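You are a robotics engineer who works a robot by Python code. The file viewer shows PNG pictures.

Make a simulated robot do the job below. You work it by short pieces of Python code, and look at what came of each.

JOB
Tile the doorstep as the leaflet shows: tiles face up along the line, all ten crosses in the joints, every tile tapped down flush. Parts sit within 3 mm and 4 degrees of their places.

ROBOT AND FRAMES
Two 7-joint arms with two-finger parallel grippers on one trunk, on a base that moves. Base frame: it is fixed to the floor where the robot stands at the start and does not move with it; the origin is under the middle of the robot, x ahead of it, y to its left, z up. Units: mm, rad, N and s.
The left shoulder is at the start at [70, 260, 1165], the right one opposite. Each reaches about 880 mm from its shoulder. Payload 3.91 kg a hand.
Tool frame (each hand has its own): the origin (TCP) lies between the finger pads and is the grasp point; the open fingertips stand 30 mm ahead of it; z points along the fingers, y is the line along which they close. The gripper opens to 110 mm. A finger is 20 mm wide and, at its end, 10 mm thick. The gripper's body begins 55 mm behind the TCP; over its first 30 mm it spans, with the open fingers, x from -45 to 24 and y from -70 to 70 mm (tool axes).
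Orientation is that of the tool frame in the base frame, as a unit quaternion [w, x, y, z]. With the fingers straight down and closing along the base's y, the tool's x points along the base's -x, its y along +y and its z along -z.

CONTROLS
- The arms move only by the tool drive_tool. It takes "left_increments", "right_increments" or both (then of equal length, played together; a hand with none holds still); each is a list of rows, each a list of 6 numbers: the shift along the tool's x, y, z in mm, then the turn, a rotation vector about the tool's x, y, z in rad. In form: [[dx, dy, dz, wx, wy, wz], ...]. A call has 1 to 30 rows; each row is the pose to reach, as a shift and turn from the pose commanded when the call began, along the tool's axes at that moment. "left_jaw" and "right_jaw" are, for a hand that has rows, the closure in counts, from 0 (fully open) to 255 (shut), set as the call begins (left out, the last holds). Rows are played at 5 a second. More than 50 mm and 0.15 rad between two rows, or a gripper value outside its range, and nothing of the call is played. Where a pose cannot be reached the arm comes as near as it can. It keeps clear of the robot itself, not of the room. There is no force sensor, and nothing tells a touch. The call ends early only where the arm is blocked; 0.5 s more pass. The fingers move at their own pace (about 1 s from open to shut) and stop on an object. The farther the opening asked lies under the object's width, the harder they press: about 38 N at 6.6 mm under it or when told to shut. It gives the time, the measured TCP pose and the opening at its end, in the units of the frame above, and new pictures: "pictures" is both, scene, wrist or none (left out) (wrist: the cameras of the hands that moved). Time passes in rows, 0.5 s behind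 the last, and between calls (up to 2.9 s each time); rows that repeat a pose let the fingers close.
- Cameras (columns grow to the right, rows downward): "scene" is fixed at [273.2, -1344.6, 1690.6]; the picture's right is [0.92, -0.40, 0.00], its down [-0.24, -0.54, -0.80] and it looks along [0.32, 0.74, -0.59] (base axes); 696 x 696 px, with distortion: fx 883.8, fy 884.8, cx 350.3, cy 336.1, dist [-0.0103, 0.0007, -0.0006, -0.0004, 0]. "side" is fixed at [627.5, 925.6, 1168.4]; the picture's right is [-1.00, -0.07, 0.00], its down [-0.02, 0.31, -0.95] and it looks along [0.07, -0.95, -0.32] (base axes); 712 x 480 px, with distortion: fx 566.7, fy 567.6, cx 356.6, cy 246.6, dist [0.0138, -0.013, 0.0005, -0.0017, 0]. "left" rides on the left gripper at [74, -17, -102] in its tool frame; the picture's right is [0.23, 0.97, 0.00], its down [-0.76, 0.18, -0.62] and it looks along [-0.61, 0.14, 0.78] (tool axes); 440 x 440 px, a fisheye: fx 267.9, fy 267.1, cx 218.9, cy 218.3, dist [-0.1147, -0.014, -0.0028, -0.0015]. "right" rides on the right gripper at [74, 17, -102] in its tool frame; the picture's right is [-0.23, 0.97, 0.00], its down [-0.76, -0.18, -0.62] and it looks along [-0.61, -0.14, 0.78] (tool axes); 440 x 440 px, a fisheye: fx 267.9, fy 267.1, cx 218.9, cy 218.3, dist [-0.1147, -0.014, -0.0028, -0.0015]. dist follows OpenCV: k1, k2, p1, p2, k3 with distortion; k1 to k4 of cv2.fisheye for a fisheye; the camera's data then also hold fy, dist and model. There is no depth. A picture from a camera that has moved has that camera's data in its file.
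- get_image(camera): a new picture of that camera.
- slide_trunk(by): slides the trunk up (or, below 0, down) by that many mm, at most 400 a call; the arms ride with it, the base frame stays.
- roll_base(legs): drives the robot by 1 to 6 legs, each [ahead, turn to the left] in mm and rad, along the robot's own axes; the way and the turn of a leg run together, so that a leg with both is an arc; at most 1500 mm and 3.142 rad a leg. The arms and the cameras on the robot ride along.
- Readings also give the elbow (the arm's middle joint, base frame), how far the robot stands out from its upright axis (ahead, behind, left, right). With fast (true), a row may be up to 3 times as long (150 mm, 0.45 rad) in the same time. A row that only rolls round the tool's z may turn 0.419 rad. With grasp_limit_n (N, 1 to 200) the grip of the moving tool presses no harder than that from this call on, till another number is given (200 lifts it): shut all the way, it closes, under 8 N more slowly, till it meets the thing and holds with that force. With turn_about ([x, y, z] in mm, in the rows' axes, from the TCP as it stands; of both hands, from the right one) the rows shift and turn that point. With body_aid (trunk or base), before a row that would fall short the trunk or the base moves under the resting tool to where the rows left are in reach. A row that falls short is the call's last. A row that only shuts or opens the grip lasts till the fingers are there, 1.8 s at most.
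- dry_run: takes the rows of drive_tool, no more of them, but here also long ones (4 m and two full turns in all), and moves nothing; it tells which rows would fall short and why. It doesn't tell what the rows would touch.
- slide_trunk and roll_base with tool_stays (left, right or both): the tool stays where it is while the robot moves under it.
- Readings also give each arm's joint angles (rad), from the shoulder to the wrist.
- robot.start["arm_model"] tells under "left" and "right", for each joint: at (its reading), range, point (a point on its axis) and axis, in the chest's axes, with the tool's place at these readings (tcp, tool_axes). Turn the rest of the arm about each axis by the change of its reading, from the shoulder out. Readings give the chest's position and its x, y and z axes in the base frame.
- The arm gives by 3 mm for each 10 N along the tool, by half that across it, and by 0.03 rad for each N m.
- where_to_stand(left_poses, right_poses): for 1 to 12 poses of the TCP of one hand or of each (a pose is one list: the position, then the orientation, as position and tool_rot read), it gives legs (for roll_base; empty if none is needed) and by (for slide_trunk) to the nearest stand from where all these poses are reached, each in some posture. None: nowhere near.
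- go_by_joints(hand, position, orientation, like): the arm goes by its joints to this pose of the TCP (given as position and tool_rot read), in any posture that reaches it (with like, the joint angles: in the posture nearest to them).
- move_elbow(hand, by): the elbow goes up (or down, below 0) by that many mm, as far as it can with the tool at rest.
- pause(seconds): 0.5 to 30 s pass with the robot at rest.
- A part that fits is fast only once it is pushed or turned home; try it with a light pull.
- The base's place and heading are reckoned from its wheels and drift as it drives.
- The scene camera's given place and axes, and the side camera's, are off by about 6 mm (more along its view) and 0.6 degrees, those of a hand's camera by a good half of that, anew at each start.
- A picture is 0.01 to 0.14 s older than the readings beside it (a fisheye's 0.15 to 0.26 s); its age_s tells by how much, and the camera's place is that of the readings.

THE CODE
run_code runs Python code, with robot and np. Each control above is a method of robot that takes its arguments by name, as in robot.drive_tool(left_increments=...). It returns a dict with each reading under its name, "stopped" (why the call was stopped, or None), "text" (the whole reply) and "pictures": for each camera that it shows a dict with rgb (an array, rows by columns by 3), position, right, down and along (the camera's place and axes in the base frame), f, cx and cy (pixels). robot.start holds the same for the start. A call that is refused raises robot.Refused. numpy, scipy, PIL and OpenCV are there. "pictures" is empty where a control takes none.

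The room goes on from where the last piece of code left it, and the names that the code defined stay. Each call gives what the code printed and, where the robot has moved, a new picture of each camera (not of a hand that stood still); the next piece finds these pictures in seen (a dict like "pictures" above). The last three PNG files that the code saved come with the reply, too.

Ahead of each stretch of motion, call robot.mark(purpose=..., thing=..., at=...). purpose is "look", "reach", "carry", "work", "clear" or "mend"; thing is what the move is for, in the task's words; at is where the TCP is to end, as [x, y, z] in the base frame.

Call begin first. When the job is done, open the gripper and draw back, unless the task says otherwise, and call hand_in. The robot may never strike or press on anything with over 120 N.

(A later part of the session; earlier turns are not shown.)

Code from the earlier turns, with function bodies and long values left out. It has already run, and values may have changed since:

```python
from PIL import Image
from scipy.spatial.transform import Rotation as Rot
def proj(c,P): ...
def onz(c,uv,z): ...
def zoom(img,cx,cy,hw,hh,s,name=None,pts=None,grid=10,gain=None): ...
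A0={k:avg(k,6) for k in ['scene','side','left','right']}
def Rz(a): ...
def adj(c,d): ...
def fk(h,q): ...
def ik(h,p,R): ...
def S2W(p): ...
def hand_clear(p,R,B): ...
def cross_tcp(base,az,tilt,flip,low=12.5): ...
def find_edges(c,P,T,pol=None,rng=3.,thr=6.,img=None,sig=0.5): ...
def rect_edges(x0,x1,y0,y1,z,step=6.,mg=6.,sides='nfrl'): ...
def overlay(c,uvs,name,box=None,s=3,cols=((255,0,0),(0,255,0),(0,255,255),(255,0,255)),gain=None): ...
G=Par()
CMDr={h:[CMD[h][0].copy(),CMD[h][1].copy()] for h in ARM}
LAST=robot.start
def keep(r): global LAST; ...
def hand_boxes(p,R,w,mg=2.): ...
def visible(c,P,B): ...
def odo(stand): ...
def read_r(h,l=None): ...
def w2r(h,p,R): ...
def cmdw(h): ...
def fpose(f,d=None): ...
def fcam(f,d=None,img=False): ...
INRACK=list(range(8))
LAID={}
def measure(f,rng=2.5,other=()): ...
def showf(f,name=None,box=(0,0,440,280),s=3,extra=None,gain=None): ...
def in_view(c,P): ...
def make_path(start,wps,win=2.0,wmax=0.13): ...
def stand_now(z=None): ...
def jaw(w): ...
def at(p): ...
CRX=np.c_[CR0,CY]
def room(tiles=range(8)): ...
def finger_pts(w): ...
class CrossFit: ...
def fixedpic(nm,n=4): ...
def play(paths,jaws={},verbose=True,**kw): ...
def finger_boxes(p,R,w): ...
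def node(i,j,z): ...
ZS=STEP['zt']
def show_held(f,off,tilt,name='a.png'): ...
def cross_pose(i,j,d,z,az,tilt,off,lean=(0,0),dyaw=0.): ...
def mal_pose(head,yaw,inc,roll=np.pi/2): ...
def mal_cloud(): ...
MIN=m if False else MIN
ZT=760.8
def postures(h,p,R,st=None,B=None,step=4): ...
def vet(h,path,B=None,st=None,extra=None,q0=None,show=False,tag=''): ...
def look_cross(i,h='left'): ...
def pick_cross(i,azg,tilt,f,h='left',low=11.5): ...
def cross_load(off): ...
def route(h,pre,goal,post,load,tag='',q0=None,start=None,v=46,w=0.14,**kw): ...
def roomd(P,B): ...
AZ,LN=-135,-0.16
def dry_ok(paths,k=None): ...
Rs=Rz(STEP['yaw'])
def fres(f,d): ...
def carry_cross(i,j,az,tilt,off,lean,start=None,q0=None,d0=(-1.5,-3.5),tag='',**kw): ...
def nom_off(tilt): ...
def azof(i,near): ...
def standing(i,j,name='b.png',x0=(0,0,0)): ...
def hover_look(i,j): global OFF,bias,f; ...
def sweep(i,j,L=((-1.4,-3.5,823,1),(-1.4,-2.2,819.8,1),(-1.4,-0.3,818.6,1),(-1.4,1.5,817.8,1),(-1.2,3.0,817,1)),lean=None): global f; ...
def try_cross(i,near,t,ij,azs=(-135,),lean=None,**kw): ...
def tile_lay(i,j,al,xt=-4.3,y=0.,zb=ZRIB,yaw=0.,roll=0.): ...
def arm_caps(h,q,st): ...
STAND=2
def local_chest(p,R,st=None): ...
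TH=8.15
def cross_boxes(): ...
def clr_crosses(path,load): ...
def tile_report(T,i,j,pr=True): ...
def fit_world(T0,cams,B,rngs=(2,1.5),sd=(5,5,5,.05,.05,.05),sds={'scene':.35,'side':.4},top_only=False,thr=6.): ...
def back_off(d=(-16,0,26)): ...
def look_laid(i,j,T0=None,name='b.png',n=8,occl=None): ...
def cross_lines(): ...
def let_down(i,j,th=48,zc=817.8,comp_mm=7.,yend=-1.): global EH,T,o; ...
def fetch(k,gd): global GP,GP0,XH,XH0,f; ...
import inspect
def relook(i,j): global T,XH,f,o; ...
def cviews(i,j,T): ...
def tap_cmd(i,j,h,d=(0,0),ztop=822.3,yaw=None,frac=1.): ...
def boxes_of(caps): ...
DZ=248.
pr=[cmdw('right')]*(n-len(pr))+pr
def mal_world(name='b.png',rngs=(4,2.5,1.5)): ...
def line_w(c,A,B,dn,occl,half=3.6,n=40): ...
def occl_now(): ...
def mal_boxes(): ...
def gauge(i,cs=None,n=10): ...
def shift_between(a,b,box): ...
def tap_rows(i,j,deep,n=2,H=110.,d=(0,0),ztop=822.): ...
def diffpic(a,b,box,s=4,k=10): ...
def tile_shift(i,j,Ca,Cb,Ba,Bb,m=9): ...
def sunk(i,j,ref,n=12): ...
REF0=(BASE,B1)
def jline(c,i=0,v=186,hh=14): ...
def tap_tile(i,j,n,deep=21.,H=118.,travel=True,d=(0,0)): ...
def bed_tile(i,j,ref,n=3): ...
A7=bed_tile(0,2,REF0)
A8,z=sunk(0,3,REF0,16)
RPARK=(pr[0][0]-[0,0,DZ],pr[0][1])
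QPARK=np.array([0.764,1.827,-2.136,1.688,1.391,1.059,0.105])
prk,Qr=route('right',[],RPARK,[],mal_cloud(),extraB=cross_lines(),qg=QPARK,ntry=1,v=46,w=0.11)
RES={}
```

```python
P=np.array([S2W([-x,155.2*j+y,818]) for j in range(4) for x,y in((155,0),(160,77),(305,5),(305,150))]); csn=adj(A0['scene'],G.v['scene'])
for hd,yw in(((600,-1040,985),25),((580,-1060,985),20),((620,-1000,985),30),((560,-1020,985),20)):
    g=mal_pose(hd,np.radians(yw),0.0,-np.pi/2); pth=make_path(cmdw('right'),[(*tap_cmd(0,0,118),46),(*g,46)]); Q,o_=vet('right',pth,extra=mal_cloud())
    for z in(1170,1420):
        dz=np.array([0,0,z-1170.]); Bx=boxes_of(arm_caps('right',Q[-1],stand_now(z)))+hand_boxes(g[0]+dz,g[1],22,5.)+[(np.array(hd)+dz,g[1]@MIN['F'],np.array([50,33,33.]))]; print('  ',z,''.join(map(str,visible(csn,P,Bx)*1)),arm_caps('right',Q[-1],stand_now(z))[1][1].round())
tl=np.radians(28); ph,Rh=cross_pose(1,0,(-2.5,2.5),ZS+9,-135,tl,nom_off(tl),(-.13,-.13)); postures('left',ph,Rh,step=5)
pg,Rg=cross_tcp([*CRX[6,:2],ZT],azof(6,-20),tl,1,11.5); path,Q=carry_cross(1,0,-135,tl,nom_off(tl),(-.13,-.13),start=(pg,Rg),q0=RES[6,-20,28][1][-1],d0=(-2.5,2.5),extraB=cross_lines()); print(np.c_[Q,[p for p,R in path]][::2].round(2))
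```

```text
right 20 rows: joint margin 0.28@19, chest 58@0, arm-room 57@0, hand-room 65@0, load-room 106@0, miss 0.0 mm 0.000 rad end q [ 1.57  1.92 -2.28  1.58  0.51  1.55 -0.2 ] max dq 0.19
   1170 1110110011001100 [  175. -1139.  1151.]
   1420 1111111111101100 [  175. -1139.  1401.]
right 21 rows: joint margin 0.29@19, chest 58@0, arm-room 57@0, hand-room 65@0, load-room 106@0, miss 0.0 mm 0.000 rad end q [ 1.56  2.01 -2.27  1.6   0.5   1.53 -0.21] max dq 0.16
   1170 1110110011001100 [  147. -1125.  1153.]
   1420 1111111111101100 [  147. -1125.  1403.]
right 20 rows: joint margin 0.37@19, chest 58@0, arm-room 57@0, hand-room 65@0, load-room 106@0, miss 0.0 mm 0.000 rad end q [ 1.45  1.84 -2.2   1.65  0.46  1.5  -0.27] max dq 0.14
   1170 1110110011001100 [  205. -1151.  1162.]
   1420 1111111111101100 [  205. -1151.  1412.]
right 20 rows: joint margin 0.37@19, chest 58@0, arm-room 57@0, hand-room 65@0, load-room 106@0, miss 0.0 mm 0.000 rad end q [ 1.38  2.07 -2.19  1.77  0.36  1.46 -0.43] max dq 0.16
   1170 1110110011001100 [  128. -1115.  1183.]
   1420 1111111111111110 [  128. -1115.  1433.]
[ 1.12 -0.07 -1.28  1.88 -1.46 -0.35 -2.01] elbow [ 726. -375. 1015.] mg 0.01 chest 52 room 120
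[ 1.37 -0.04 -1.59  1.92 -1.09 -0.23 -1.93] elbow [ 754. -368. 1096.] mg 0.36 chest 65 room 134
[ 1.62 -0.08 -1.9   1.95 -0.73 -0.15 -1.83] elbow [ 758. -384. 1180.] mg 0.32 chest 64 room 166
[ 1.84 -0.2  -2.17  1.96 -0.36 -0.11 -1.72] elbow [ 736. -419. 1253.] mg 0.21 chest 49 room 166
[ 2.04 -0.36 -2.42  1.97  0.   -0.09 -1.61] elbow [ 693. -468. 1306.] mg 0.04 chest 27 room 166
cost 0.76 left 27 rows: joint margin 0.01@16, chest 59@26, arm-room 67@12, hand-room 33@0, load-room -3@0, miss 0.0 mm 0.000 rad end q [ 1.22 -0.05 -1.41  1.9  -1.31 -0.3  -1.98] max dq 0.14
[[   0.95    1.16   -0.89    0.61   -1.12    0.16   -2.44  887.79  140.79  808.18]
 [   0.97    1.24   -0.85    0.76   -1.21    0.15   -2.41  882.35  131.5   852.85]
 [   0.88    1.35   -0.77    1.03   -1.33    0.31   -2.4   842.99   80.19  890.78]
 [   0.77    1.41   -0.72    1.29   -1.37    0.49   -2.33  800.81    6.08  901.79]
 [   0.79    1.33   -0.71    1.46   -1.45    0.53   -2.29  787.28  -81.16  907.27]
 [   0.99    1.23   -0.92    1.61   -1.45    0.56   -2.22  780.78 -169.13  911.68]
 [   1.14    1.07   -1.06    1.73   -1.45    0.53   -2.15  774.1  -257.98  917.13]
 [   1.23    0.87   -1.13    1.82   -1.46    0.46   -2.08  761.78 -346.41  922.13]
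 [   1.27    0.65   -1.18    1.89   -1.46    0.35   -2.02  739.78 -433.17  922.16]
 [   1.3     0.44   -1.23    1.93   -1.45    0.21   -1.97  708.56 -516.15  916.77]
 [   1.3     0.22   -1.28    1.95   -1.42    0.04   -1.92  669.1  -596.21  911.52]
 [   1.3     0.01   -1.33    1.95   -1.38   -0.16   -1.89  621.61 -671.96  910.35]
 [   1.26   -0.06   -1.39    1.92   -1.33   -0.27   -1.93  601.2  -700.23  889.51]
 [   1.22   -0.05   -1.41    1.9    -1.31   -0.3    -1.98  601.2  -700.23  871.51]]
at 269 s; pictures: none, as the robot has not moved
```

```python
def best_q(h,p,R,near,st=None):
    o=ik(h,*local_chest(p,R,st)); return o[np.abs(o[:,:7]-near).sum(1).argmin(),:7]
def jpath(h,q0,q1,n=14):
    st=stand_now(); Rc=Rz(st[2]); pc=np.array([st[0],st[1],st[3]]); out=[]
    for s in np.linspace(0,1,n)[1:]:
        p,R,_,_=fk(h,q0+(q1-q0)*s); out.append((Rc@p+pc,Rc@R))
    return out
TL_=np.radians(27); pg,Rg=cross_tcp([*CRX[6,:2],ZT],azof(6,-20),TL_,1,11.5)
q1=best_q('left',pg+[0,0,110],Rg,np.array([1.65,1.35,-2.05,1.05,-0.8,0.4,-1.9])); print(q1); jp=jpath('left',np.array(LAST['left_joint angles']),q1); B=room(INRACK)
print(np.array([np.r_[p,hand_clear(p,R,B),roomd(finger_pts(110)@R.T+p,B).min()] for p,R in jp]).round())
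p2=make_path((pg+[0,0,110],Rg),[(pg+[0,0,32],Rg,22),(pg,Rg,20)]); Q,_=vet('left',p2,q0=q1,extra=finger_pts(42))
path,Q=carry_cross(1,0,-135,TL_,nom_off(TL_),(-.13,-.13),start=(pg,Rg),q0=Q[-1],d0=(-2.5,2.5),extraB=cross_lines())
```

```text
[ 1.82  1.3  -2.08  0.96 -0.95  0.43 -1.99]
[[849. 141. 999. 133.  99.]
 [850. 140. 980. 122.  93.]
 [851. 138. 962. 114.  86.]
 [854. 135. 946. 108.  80.]
 [857. 131. 932. 106.  74.]
 [860. 128. 920. 106.  69.]
 [864. 125. 911. 109.  66.]
 [869. 124. 904. 111.  65.]
 [873. 123. 900. 106.  64.]
 [877. 124. 899. 103.  66.]
 [881. 128. 901. 102.  69.]
 [885. 133. 906. 101.  74.]
 [888. 141. 914. 101.  80.]]
left 8 rows: joint margin 0.49@0, chest 184@7, arm-room 98@7, hand-room 30@7, load-room 10@7, miss 0.0 mm 0.000 rad end q [ 1.43  1.24 -2.05  0.88 -0.57  0.51 -1.85] max dq 0.07
cost 0.66 left 27 rows: joint margin 0.30@9, chest 64@26, arm-room 62@12, hand-room 33@8, load-room -3@0, miss 0.0 mm 0.000 rad end q [ 1.57 -0.08 -1.83  1.94 -0.82 -0.17 -1.83] max dq 0.10
at 269 s; pictures: none, as the robot has not moved
```

```python
RPARK=mal_pose((560,-1020,985),np.radians(20),0.0,-np.pi/2)
pth=make_path(cmdw('right'),[(*tap_cmd(0,0,118),46),(*RPARK,46)]); Q,o_=vet('right',pth,extra=mal_cloud()); dry_ok({'right':pth})
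robot.mark(purpose='clear',thing='mallet',at=at(RPARK[0])); r=play({'right':pth})
def by_joints(h,p,R,like):
    pr_,Rr=w2r(h,p,R); po,a=odo(STAND); q=Rot.from_matrix(Rz(a)@Rr).as_quat()
    r=robot.go_by_joints(hand=h,position=[float(x) for x in Rz(a)@pr_+[*po,0]],orientation=[float(x) for x in np.r_[q[3],q[:3]]],like=[float(x) for x in like]); CMDr[h]=[pr_,Rr]; keep(r)
    pp,RR=read_r(h); print(r['stopped'],'t',r['t'],'err',pp-pr_,Rot.from_matrix(RR@Rr.T).as_rotvec()*1000,r[h+'_joint angles'],r['chest position']); return r
robot.mark(purpose='reach',thing='cross',at=at(pg+[0,0,32])); r=by_joints('left',pg+[0,0,110],Rg,q1)
assert not r['stopped'] and np.linalg.norm(read_r('left')[0]-CMDr['left'][0])<6
path=make_path(cmdw('left'),[(pg+[0,0,32],Rg,20)],win=1.5); dry_ok({'left':path}); r=play({'left':path},{'left':jaw(42)})
f=look_cross(6)
```

```text
right 20 rows: joint margin 0.37@19, chest 58@0, arm-room 57@0, hand-room 65@0, load-room 106@0, miss 0.0 mm 0.000 rad end q [ 1.38  2.07 -2.19  1.77  0.36  1.46 -0.43] max dq 0.16
dry: every row is in reach
right t 274.6 err [-1.99 -1.9   2.12] mrad [-3.89  6.27 -0.22] w 21.9 q [1.382, 2.073, -2.185, 1.765, 0.328, 1.463, -0.45] chest z 1172.0
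None t 277.2 err [0.36 0.44 1.2 ] [ 2.65 -0.2   1.94] [1.768, 1.309, -1.991, 0.958, -0.977, 0.405, -2.014] [275.0, -541.3, 1171.1]
dry: every row is in reach
left t 278.8 err [-1.15 -0.62 -0.1 ] mrad [ 2.65 -0.2   1.94] w 42.2 q [1.499, 1.278, -1.965, 0.929, -0.721, 0.454, -1.923] chest z 1171.1
cross 6 [895.14 141.46] 24.865835820284563 moved [-0.86  3.66] rms 2.6
at 279 s; pictures: scene, right, left, side, a.png
```

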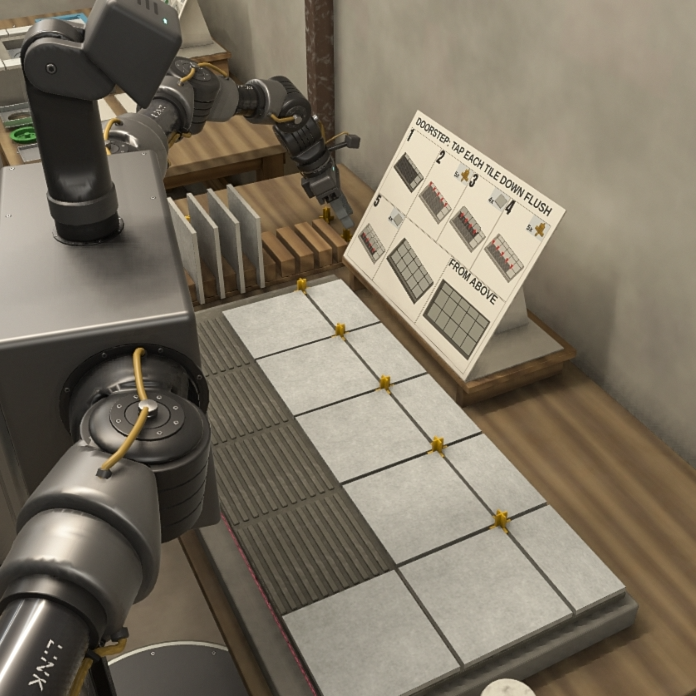

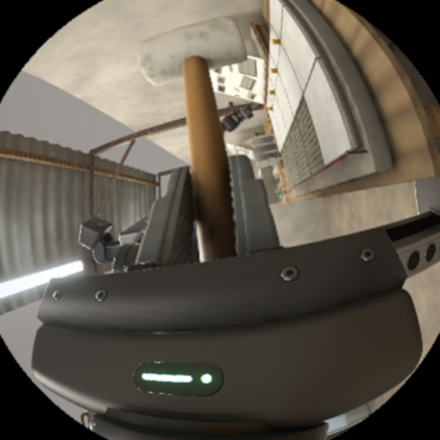

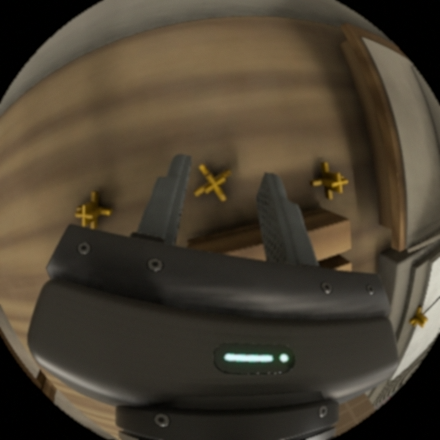

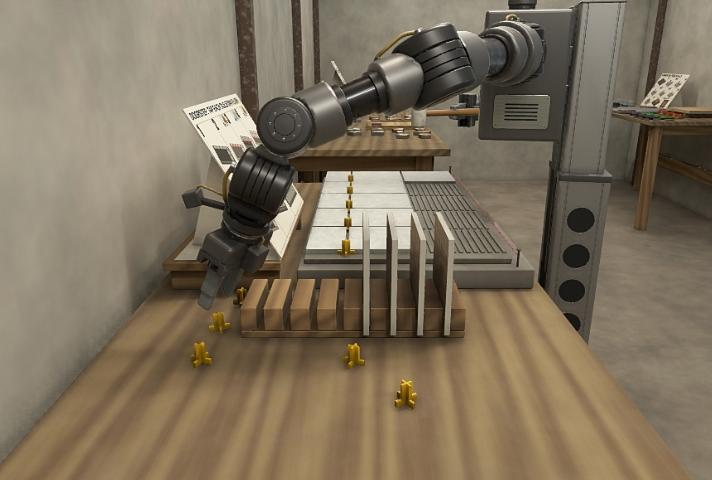

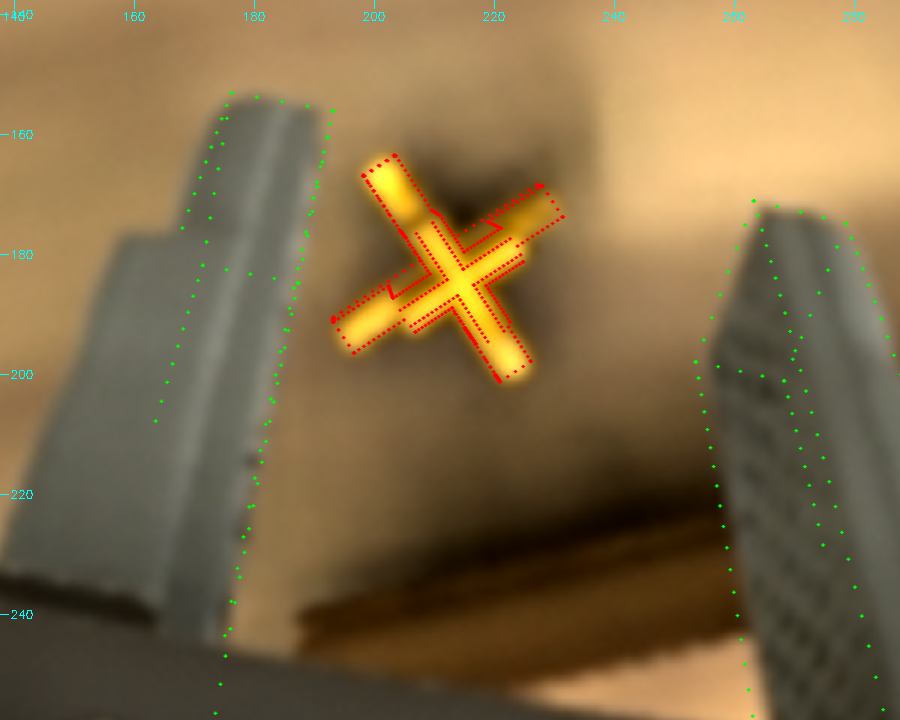

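```python
CS={nm:fixedpic(nm,16) for nm in('scene','side')}; B=occl_now()
def flat(i,j,x=-2.65,y=0.,yaw=0.): return tile_lay(i,j,0,xt=x,y=y,zb=ZS-8,yaw=yaw)
def fit_flat(i,j,cs,B,zfree=False):
    T,ms,Q=fit_world(flat(i,j),cs,B,(2,1.5,1.5),(2,2,1 if zfree else .02,.0002,.0002,.03),top_only=True); o=tile_report(T,i,j,False)
    print((i,j),'x %.2f y %.2f yaw %.1f mrad  z %+.2f rms %.2f'%(o['xt'].mean(),o['y'],o['yaw']*1000,o['zb'].mean()+8-ZS,Q.rms),[int(m[0].sum()) for m in ms.values()]); return T
for j in range(-1,4):
    fit_flat(0,j,CS,B,True); T=fit_flat(0,j,{'scene':CS['scene']},B)
    if j>=0: LAID[0,j]=T
fit_flat(1,-1,{'scene':CS['scene']},B)
g1_=gauge(0,CS); print(TH,G.v['dim'])
Image.fromarray(np.vstack([jline(CS['side'],0,214,42)])).save('c.png')
for j in range(5): standing(0,j,None)
```

```text
(0, -1) x -2.59 y 0.06 yaw 0.3 mrad  z -0.29 rms 0.40 [78, 48]
(0, -1) x -2.70 y -0.05 yaw 0.5 mrad  z -0.08 rms 0.39 [78]
(0, 0) x -2.74 y -0.26 yaw 3.9 mrad  z +0.94 rms 0.51 [68, 48]
(0, 0) x -2.16 y 0.43 yaw 2.6 mrad  z -0.08 rms 0.36 [65]
(0, 1) x -2.43 y 1.67 yaw -2.9 mrad  z -1.47 rms 0.78 [56, 66]
(0, 1) x -2.82 y 0.31 yaw -2.6 mrad  z -0.07 rms 0.27 [57]
(0, 2) x -2.03 y 1.66 yaw -1.2 mrad  z -1.53 rms 0.44 [55, 38]
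(0, 2) x -2.69 y 0.22 yaw 1.3 mrad  z -0.07 rms 0.24 [58]
(0, 3) x -3.39 y 0.18 yaw 1.8 mrad  z -0.21 rms 0.47 [58, 30]
(0, 3) x -3.37 y 0.04 yaw 2.5 mrad  z -0.07 rms 0.26 [58]
(1, -1) x -2.87 y 0.04 yaw 1.5 mrad  z -0.08 rms 0.28 [49]
joint right of (0, 0) scene 3.66 3.63 (fixed 3.40) at -0.22 -0.24 | side 0.26 0.29 (fixed 0.35) at +0.37 -0.60 | far joint 2.70 2.51
joint right of (0, 1) scene 2.99 3.14 (fixed 2.86) at -0.05 -0.01 | side 0.30 0.50 (fixed 0.31) at +0.22 +0.23 | far joint 2.88 2.57
joint right of (0, 2) scene 2.23 2.23 (fixed 2.30) at -0.06 -0.02 | side 0.49 0.68 (fixed 0.63) at +0.35 +0.40 | far joint 2.50 2.24
joint right of (0, 3) scene 1.77 1.75 (fixed 1.87) at -0.24 -0.22 | side 0.63 0.64 (fixed 0.61) at +0.24 +0.24 | far joint 2.64 2.43
8.15 [155.23 149.7   74.59   8.26   0.11]
cross at node (0, 0) [0.93 0.26] yaw -0.9 rms 6.2
cross at node (0, 1) [0.93 1.24] yaw 0.5 rms 5.7
cross at node (0, 2) [0.6  0.99] yaw 1.1 rms 5.2
cross at node (0, 3) [0.78 1.25] yaw 1.9 rms 4.9
cross at node (0, 4) [1.15 2.2 ] yaw 18.4 rms 4.8
at 279 s; pictures: c.png
```

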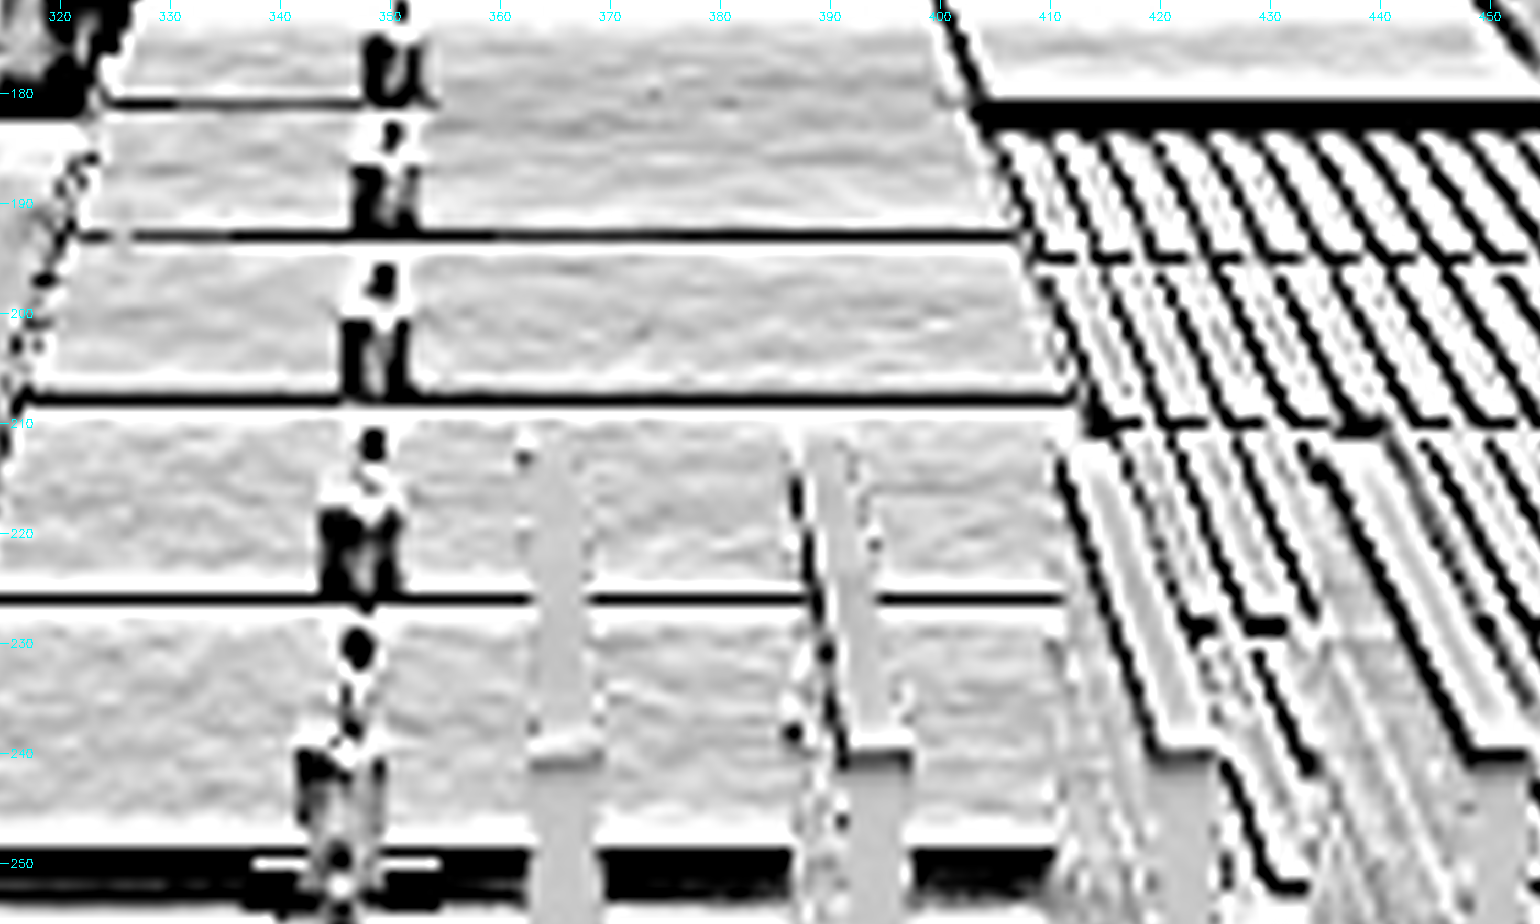

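```python
FLUSH={(0,j):LAID[0,j] for j in range(4)}
def laid_edges():
    P,T_,N,_=rect_edges(-74.85,74.85,-74.85,74.85,0); out=[]
    for T in FLUSH.values():
        R=Rz(np.arctan2(T[1][1,0],T[1][0,0])); out.append((P@R.T+[*T[0][:2],ZS],T_@R.T,N@R.T))
    return [np.concatenate(x) for x in zip(*out)]
if '_measure0' not in globals(): _measure0=measure; _fres0=fres
def measure(f,rng=2.5,other=()):
    _measure0(f,rng); c=fcam(f,img=True); p,R=fpose(f); B=hand_boxes(p,R,f['w'])+room(f['tiles'])[2:]+f['occl']+cross_boxes()+f.get('held',[])
    P,T_,N=laid_edges(); ok,uv,n,b=find_edges(c,P,T_,N,rng=rng,thr=8,sig=0.7); ok&=visible(c,P+[0,0,.3],B)&in_view(c,P)&(np.linalg.norm(P-c['position'],axis=1)<330); f['E2']=(P[ok],uv[ok],n[ok]); return f
def fres(f,d):
    r=_fres0(f,d)
    if 'E2' in f and len(f['E2'][0]): P,uv,n=f['E2']; r=r+[(((proj(fcam(f,d),P)-uv)*n).sum(1)-d['bias'+f['h']][0])/0.5]
    return r
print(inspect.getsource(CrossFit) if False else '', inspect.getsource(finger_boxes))
f,OFF=pick_cross(6,azof(6,-20),TL_,f); print(OFF,nom_off(TL_)); show_held(f,OFF,TL_)
```

```text
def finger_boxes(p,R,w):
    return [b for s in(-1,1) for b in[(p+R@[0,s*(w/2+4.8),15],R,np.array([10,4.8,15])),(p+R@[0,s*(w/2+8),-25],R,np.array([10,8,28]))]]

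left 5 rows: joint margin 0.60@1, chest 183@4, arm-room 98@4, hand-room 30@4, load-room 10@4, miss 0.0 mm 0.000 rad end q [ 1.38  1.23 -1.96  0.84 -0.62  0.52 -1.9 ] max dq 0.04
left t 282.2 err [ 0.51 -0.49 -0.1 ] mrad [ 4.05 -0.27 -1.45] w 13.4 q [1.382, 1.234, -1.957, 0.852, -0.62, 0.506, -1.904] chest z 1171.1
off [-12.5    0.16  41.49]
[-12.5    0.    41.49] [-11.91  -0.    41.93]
at 282 s; pictures: scene, left, side, a.png
```

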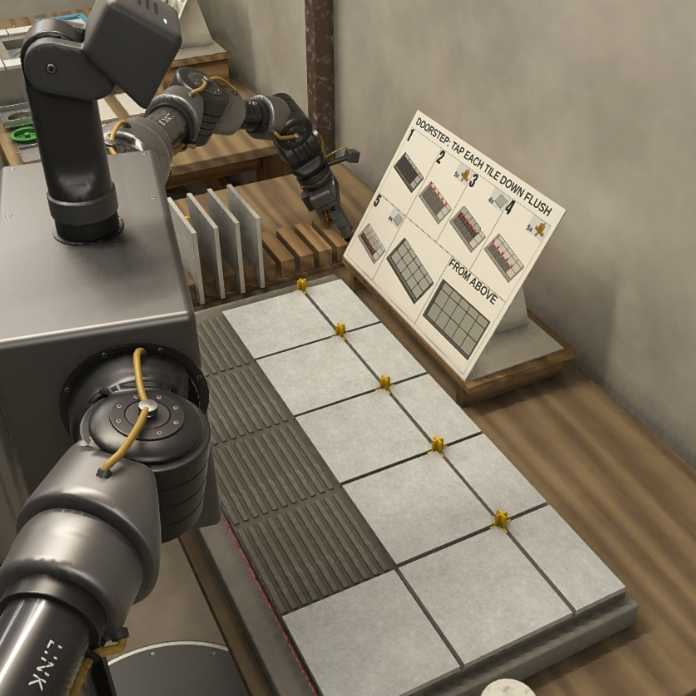

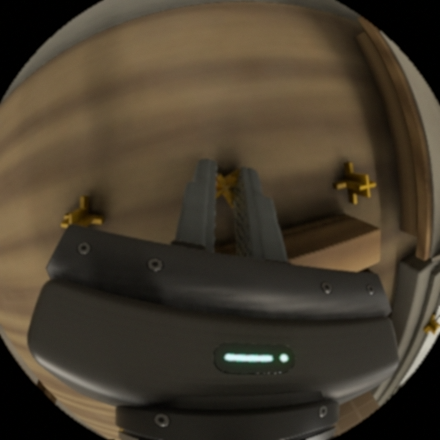

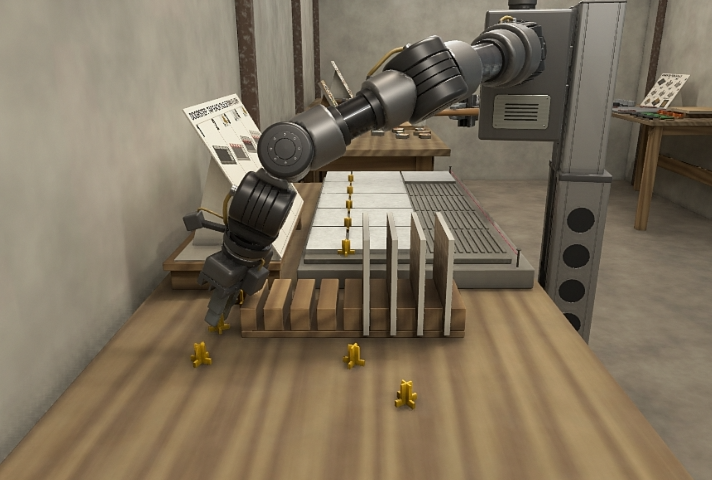

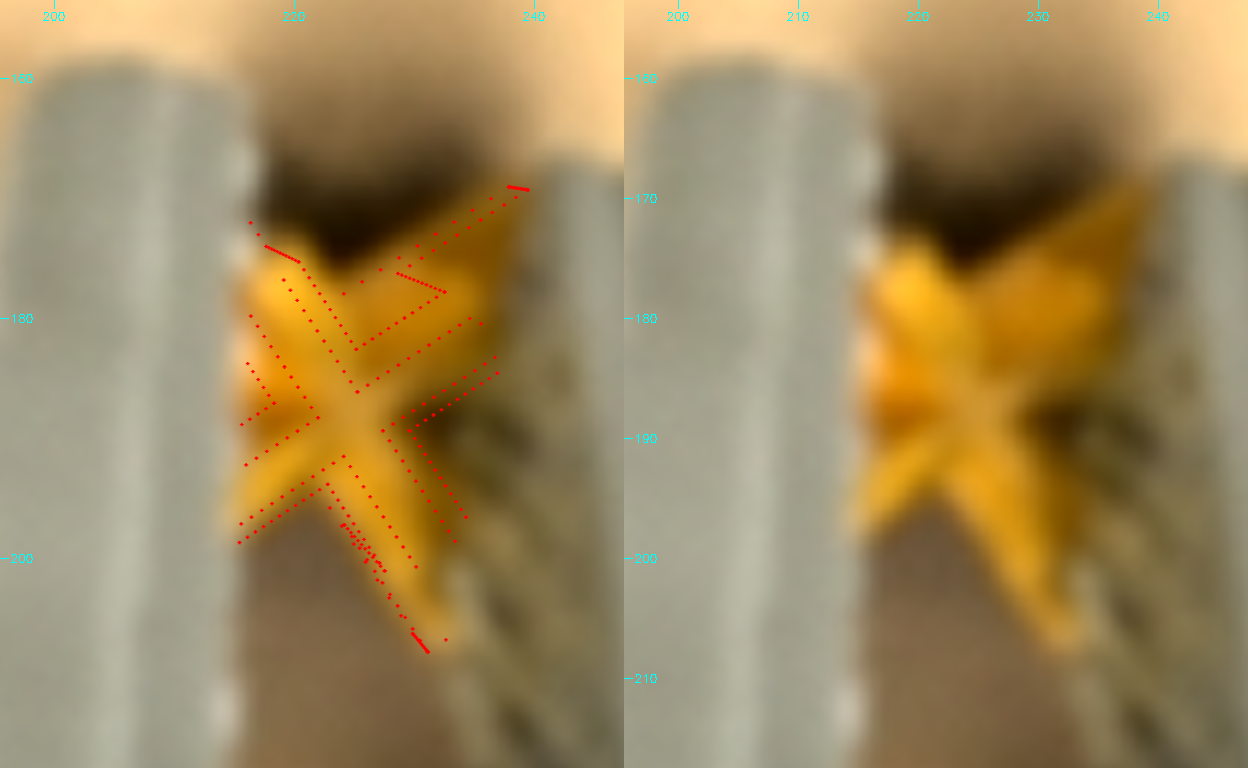

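```python
def carry_go(i,j,lean,d0,az=None,**kw):
    path,Q=carry_cross(i,j,AZ if az is None else az,TL_,OFF,lean,d0=d0,extraB=cross_lines(),**kw); L=cross_load(OFF); B=room(INRACK)
    cr=[roomd(L@R.T+p,B).min() for p,R in path]; cc=clr_crosses(path,L); print('load-room',np.round(cr)); print('crosses',cc.round())
    assert min(cr[4:-4])>14 and cc.min()>14; dry_ok({'left':path})
    robot.mark(purpose='carry',thing='cross',at=at(path[-1][0])); return play({'left':path})
AZ=-135; L2=(-.13,-.13)
r=carry_go(1,0,L2,(-2.5,2.5)); e,yaw=hover_look(1,0); showf(f,'c.png',(60,0,400,280),3.5,extra=laid_edges()[0][in_view(fcam(f),laid_edges()[0])])
```

```text
cost 0.64 left 27 rows: joint margin 0.27@9, chest 65@26, arm-room 69@11, hand-room 34@7, load-room -2@0, miss 0.0 mm 0.000 rad end q [ 1.53 -0.07 -1.78  1.94 -0.89 -0.19 -1.85] max dq 0.11
load-room [-2. 15. 21. 22. 35. 31. 28. 39. 44. 48. 50. 51. 52. 53. 53. 53. 51. 48. 44. 41. 39. 39. 40. 35. 20.  6.  2.]
crosses [239. 239. 232. 205. 165. 119.  79.  48.  42.  65.  59.  38.  38.  63.  47.  35.  39.  69.  48.  59.  83. 111. 123. 136. 135. 131. 130.]
dry: every row is in reach
left t 287.8 err [0.34 1.84 0.01] mrad [-2.01  2.17  1.19] w 13.4 q [1.555, -0.07, -1.792, 1.946, -0.864, -0.176, -1.836] chest z 1167.1
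local [-1.49  0.21  1.96] [-3.09  3.27 -0.6 ] sd [0.13 0.15 0.3 ] rms 0.25 n 151
cross at [ -4.13   2.69 831.53] yaw -0.50 deg lean [-7.21  7.57]
shift in step axes [-0.4  -0.55 -1.64] rms 5.6
cross at [ -4.53   2.13 829.9 ] yaw -0.50 deg lean [-7.21  7.57]
bias [-1.63  0.18  1.99]
at 288 s; pictures: scene, left, side, b.png, a.png, c.png
```

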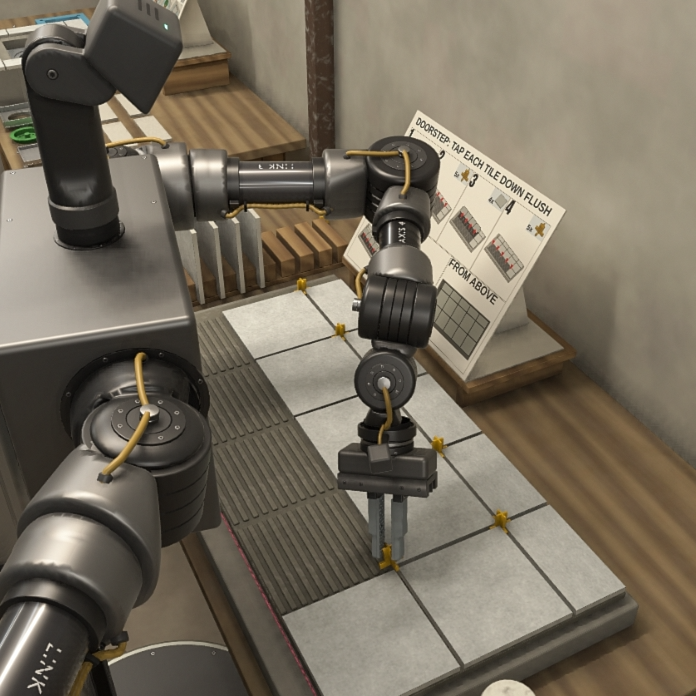

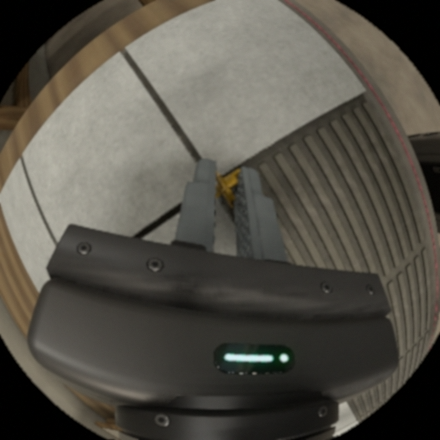

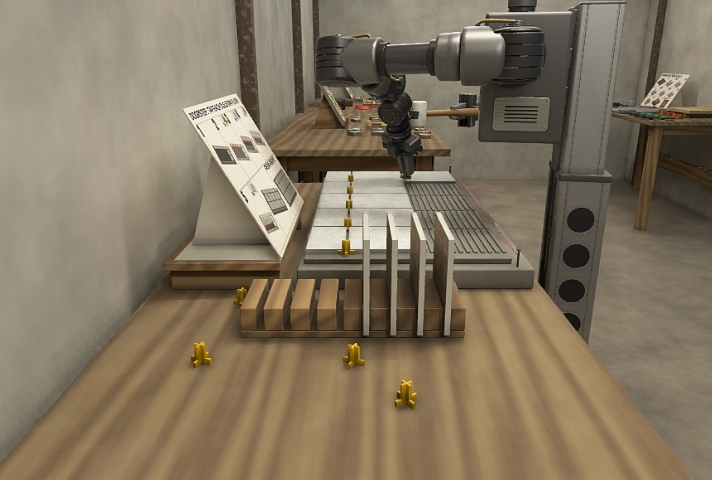

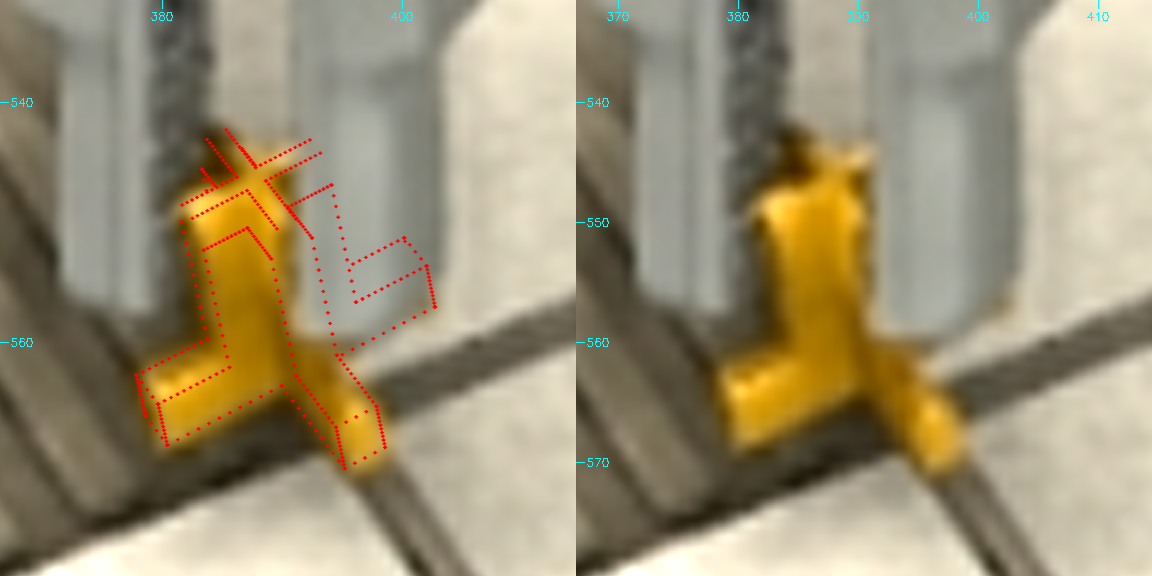

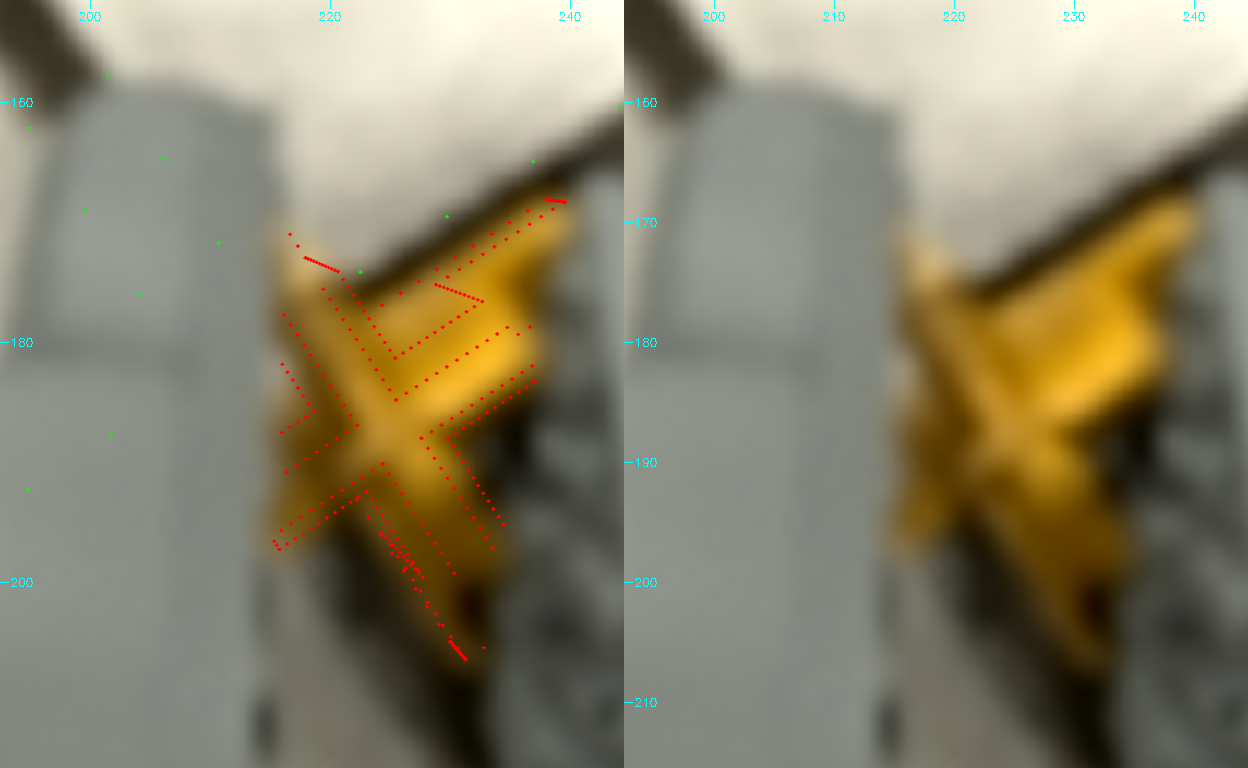

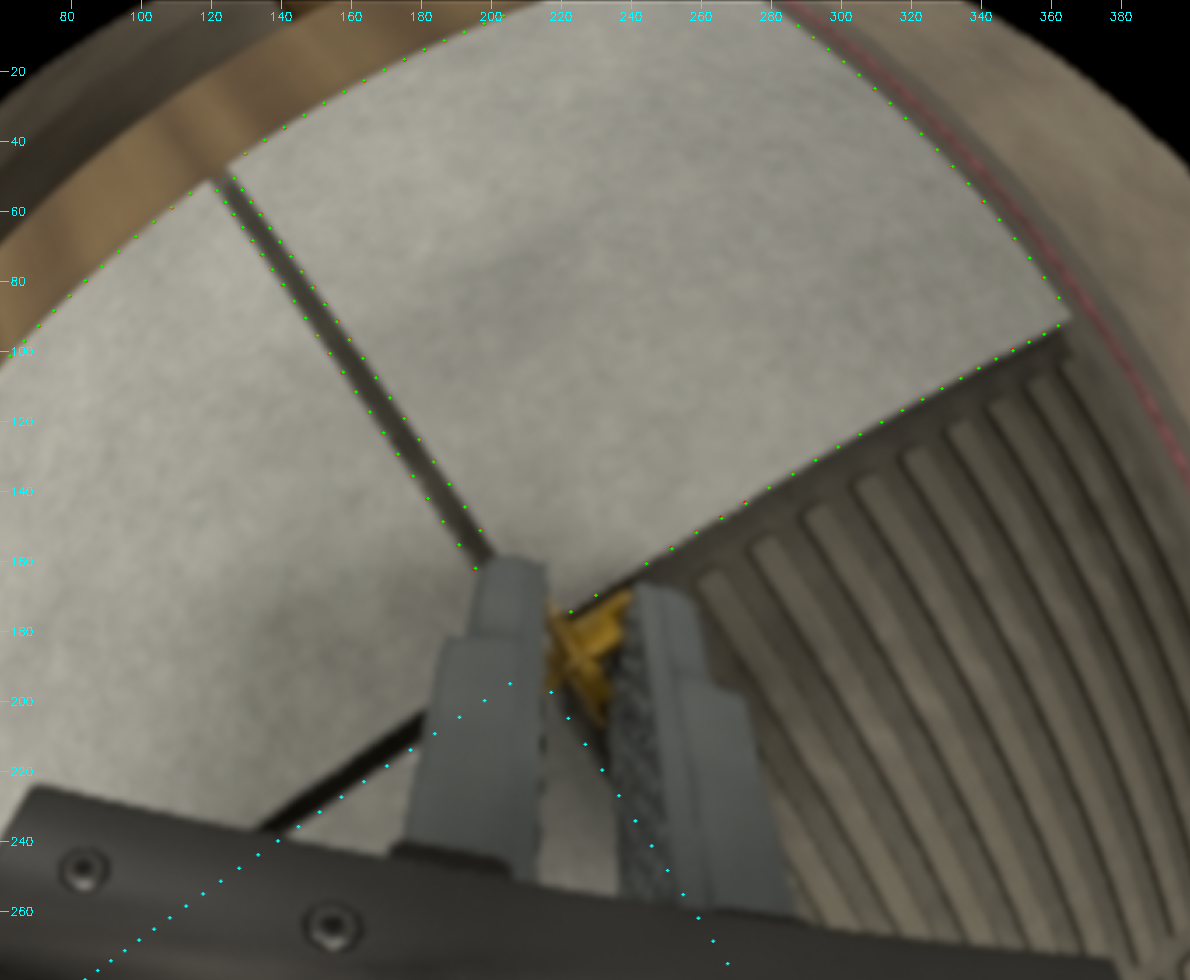

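```python
c=fcam(f,img=True); print('camera in step axes',(c['position']-node(1,0,ZS))@Rs)
def edge_at(c,P,t,n,rng=4):
    P=np.array(P); T_=np.tile(Rs@t,(len(P),1)); N=np.tile(Rs@n,(len(P),1)); ok,uv,nn,b=find_edges(c,P,T_,N,rng=rng,thr=6,sig=0.7); return np.array([(onz(c,x,ZS)[0]-node(1,0,ZS))@Rs for x in uv])[:,:2].round(2),ok
xs=np.arange(22,50,5.)
print('fixed left edge',edge_at(c,[node(1,0,ZS)+Rs@[x,-2.65,0] for x in xs],[1.,0,0],[0,-1.,0])[0].T)
print('(0,0) right edge',edge_at(c,[node(1,0,ZS)+Rs@[x,2.2,0] for x in xs],[1.,0,0],[0,1.,0])[0].T)
ys=-np.arange(25,80,10.)
print('fixed near edge',edge_at(c,[node(1,0,ZS)+Rs@[2.65,y,0] for y in ys],[0,1.,0],[1.,0,0])[0].T)
print('fixed far edge',edge_at(c,[node(1,0,ZS)+Rs@[-2.65,y,0] for y in ys],[0,1.,0],[-1.,0,0])[0].T)
P=np.array([node(1,0,ZS)+Rs@[x,s*2.65,0] for x in np.arange(10,60,2.) for s in(-1,1)]); overlay(c,[proj(c,P)],'c.png',(120,180,220,250),12,gain=1)
print(laid_edges()[0][:3],LAID[0,0][0],(LAID[0,0][0]-node(1,0,ZS))@Rs)
```

```text
camera in step axes [-19.93   4.08 186.33]
fixed left edge [[22.04 27.01 32.   37.   42.   46.99]
 [-5.89 -2.99 -2.5  -2.54 -2.54 -2.38]]
(0,0) right edge [[22.02 27.02 32.   37.   42.   46.99]
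 [-1.03 -0.64  2.19  2.52  2.48  2.54]]
fixed near edge [[  2.42   2.59   2.65   2.66   2.64   2.54]
 [-25.   -35.   -45.   -55.   -65.   -75.  ]]
fixed far edge [[ -2.6   -2.75  -2.62  -2.66  -2.62  -2.66]
 [-25.   -35.   -45.   -55.   -65.   -75.  ]]
[[ 606.84 -705.25  820.55]
 [ 606.4  -699.    820.55]
 [ 605.96 -692.76  820.55]] [ 676.66 -631.3   816.55] [78.12 77.85 -4.  ]
at 288 s; pictures: c.png
```

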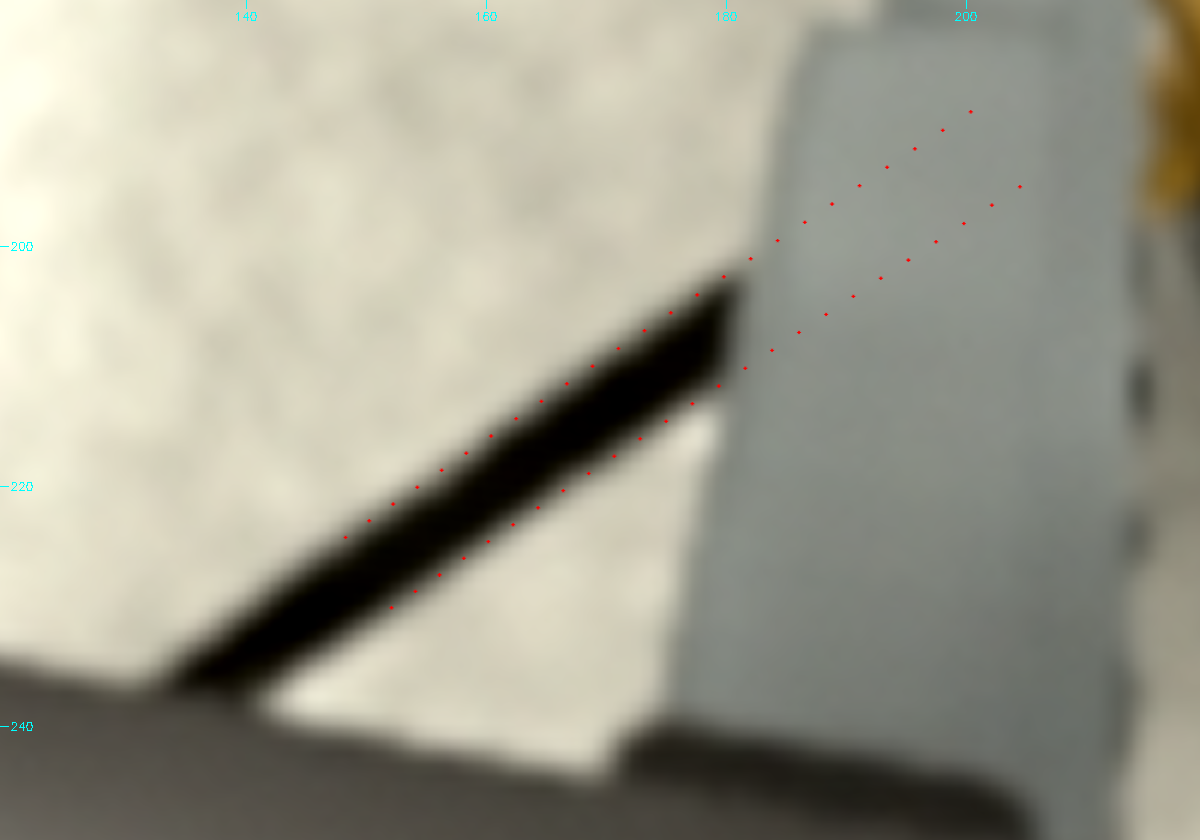

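```python
e,yaw=sweep(1,0,((-2.5,2.5,824.5,1),(-2.5,2.5,821.2,1),(-0.8,0.8,820.5,1),(1.0,-1.2,820.0,1),(1.0,-1.2,818.6,1),(0.2,-0.4,817.4,1)),L2)
```

```text
left t 289.4 err [-0.11  0.97  2.  ] mrad [0.26 3.96 4.41] w 13.4 q [1.532, -0.072, -1.81, 1.913, -0.853, -0.178, -1.873] chest z 1167.1
local [-1.36  0.2   1.16] [ 0.2   3.38 -0.69] sd [0.12 0.14 0.3 ] rms 0.29 n 139
cross at [  0.34  -0.27 816.56] yaw -0.50 deg lean [-7.21  7.39]
shift in step axes [-0.29  0.29  2.7 ] rms 4.5
cross at [  0.05   0.02 819.27] yaw -0.50 deg lean [-7.21  7.39]
at 289 s; pictures: scene, left, side, b.png
```

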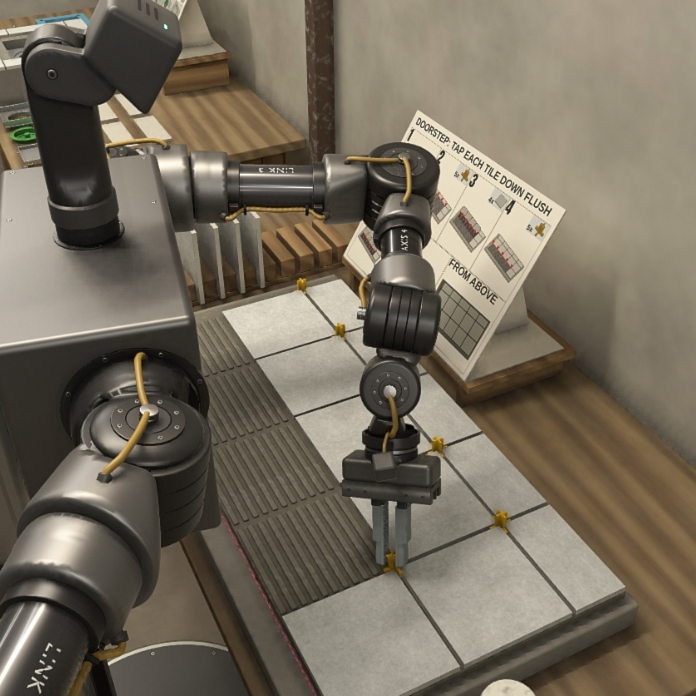

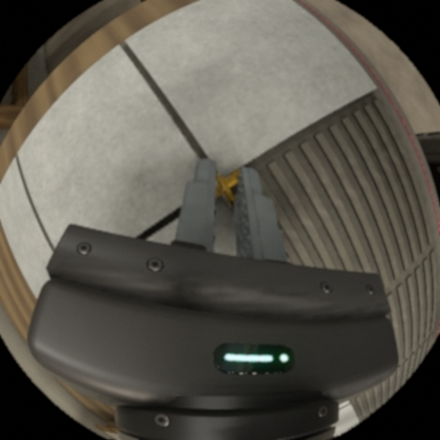

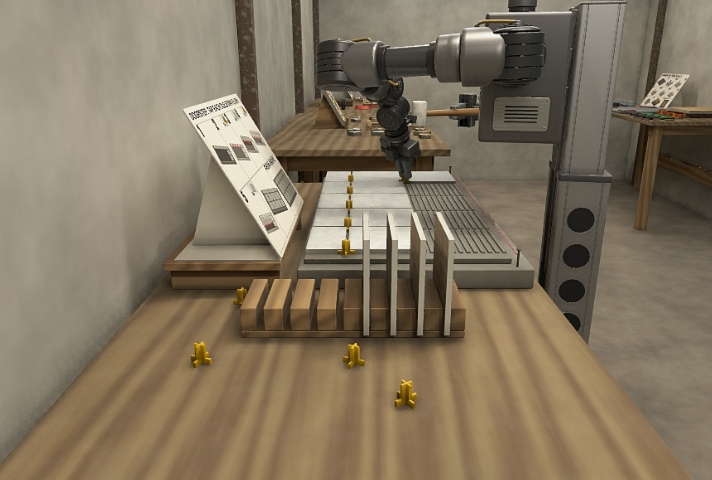

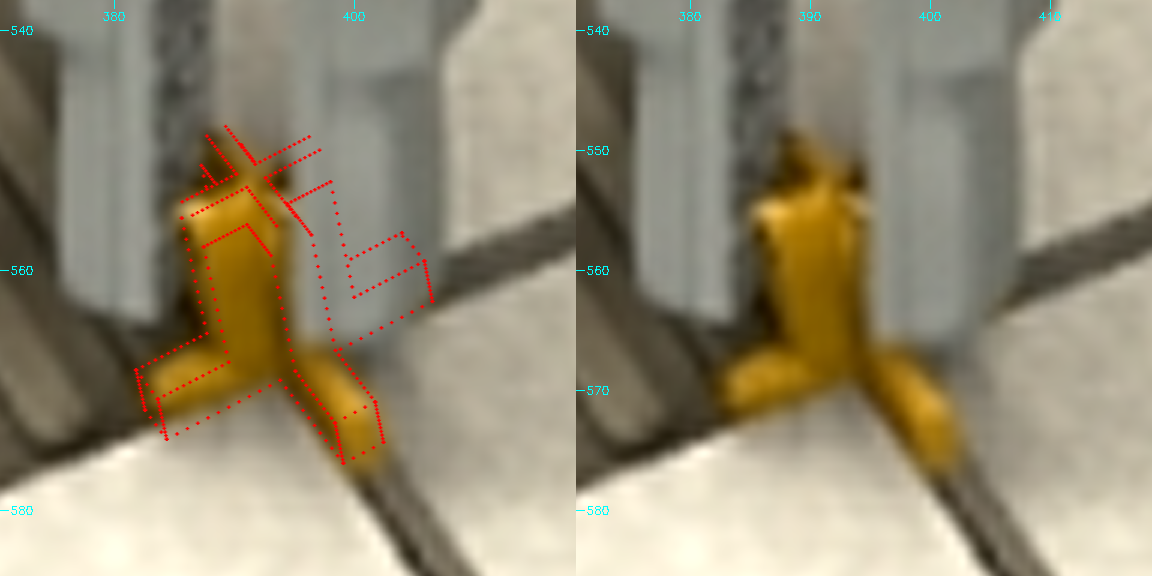

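```python
e,yaw=sweep(1,0,((0.2,-0.3,816,0.7),(0.2,-0.3,814.3,0.35),(0.3,-0.3,812.4,0.1),(0.3,-0.3,810.4,0)),L2)
```

```text
left t 290.5 err [-0.2   0.86  1.98] mrad [0.77 5.56 1.87] w 13.4 q [1.532, -0.115, -1.801, 1.745, -0.904, 0.07, -1.874] chest z 1167.8
local [-1.86  0.28  1.9 ] [ 0.39 -2.35 -1.52] sd [0.12 0.17 0.28] rms 0.34 n 119
cross at [  0.19  -0.06 810.29] yaw -0.09 deg lean [-0.14 -0.01]
shift in step axes [ 0.06 -0.36  2.25] rms 4.5
cross at [  0.26  -0.42 812.54] yaw -0.09 deg lean [-0.14 -0.01]
at 290 s; pictures: scene, left, side, b.png
```

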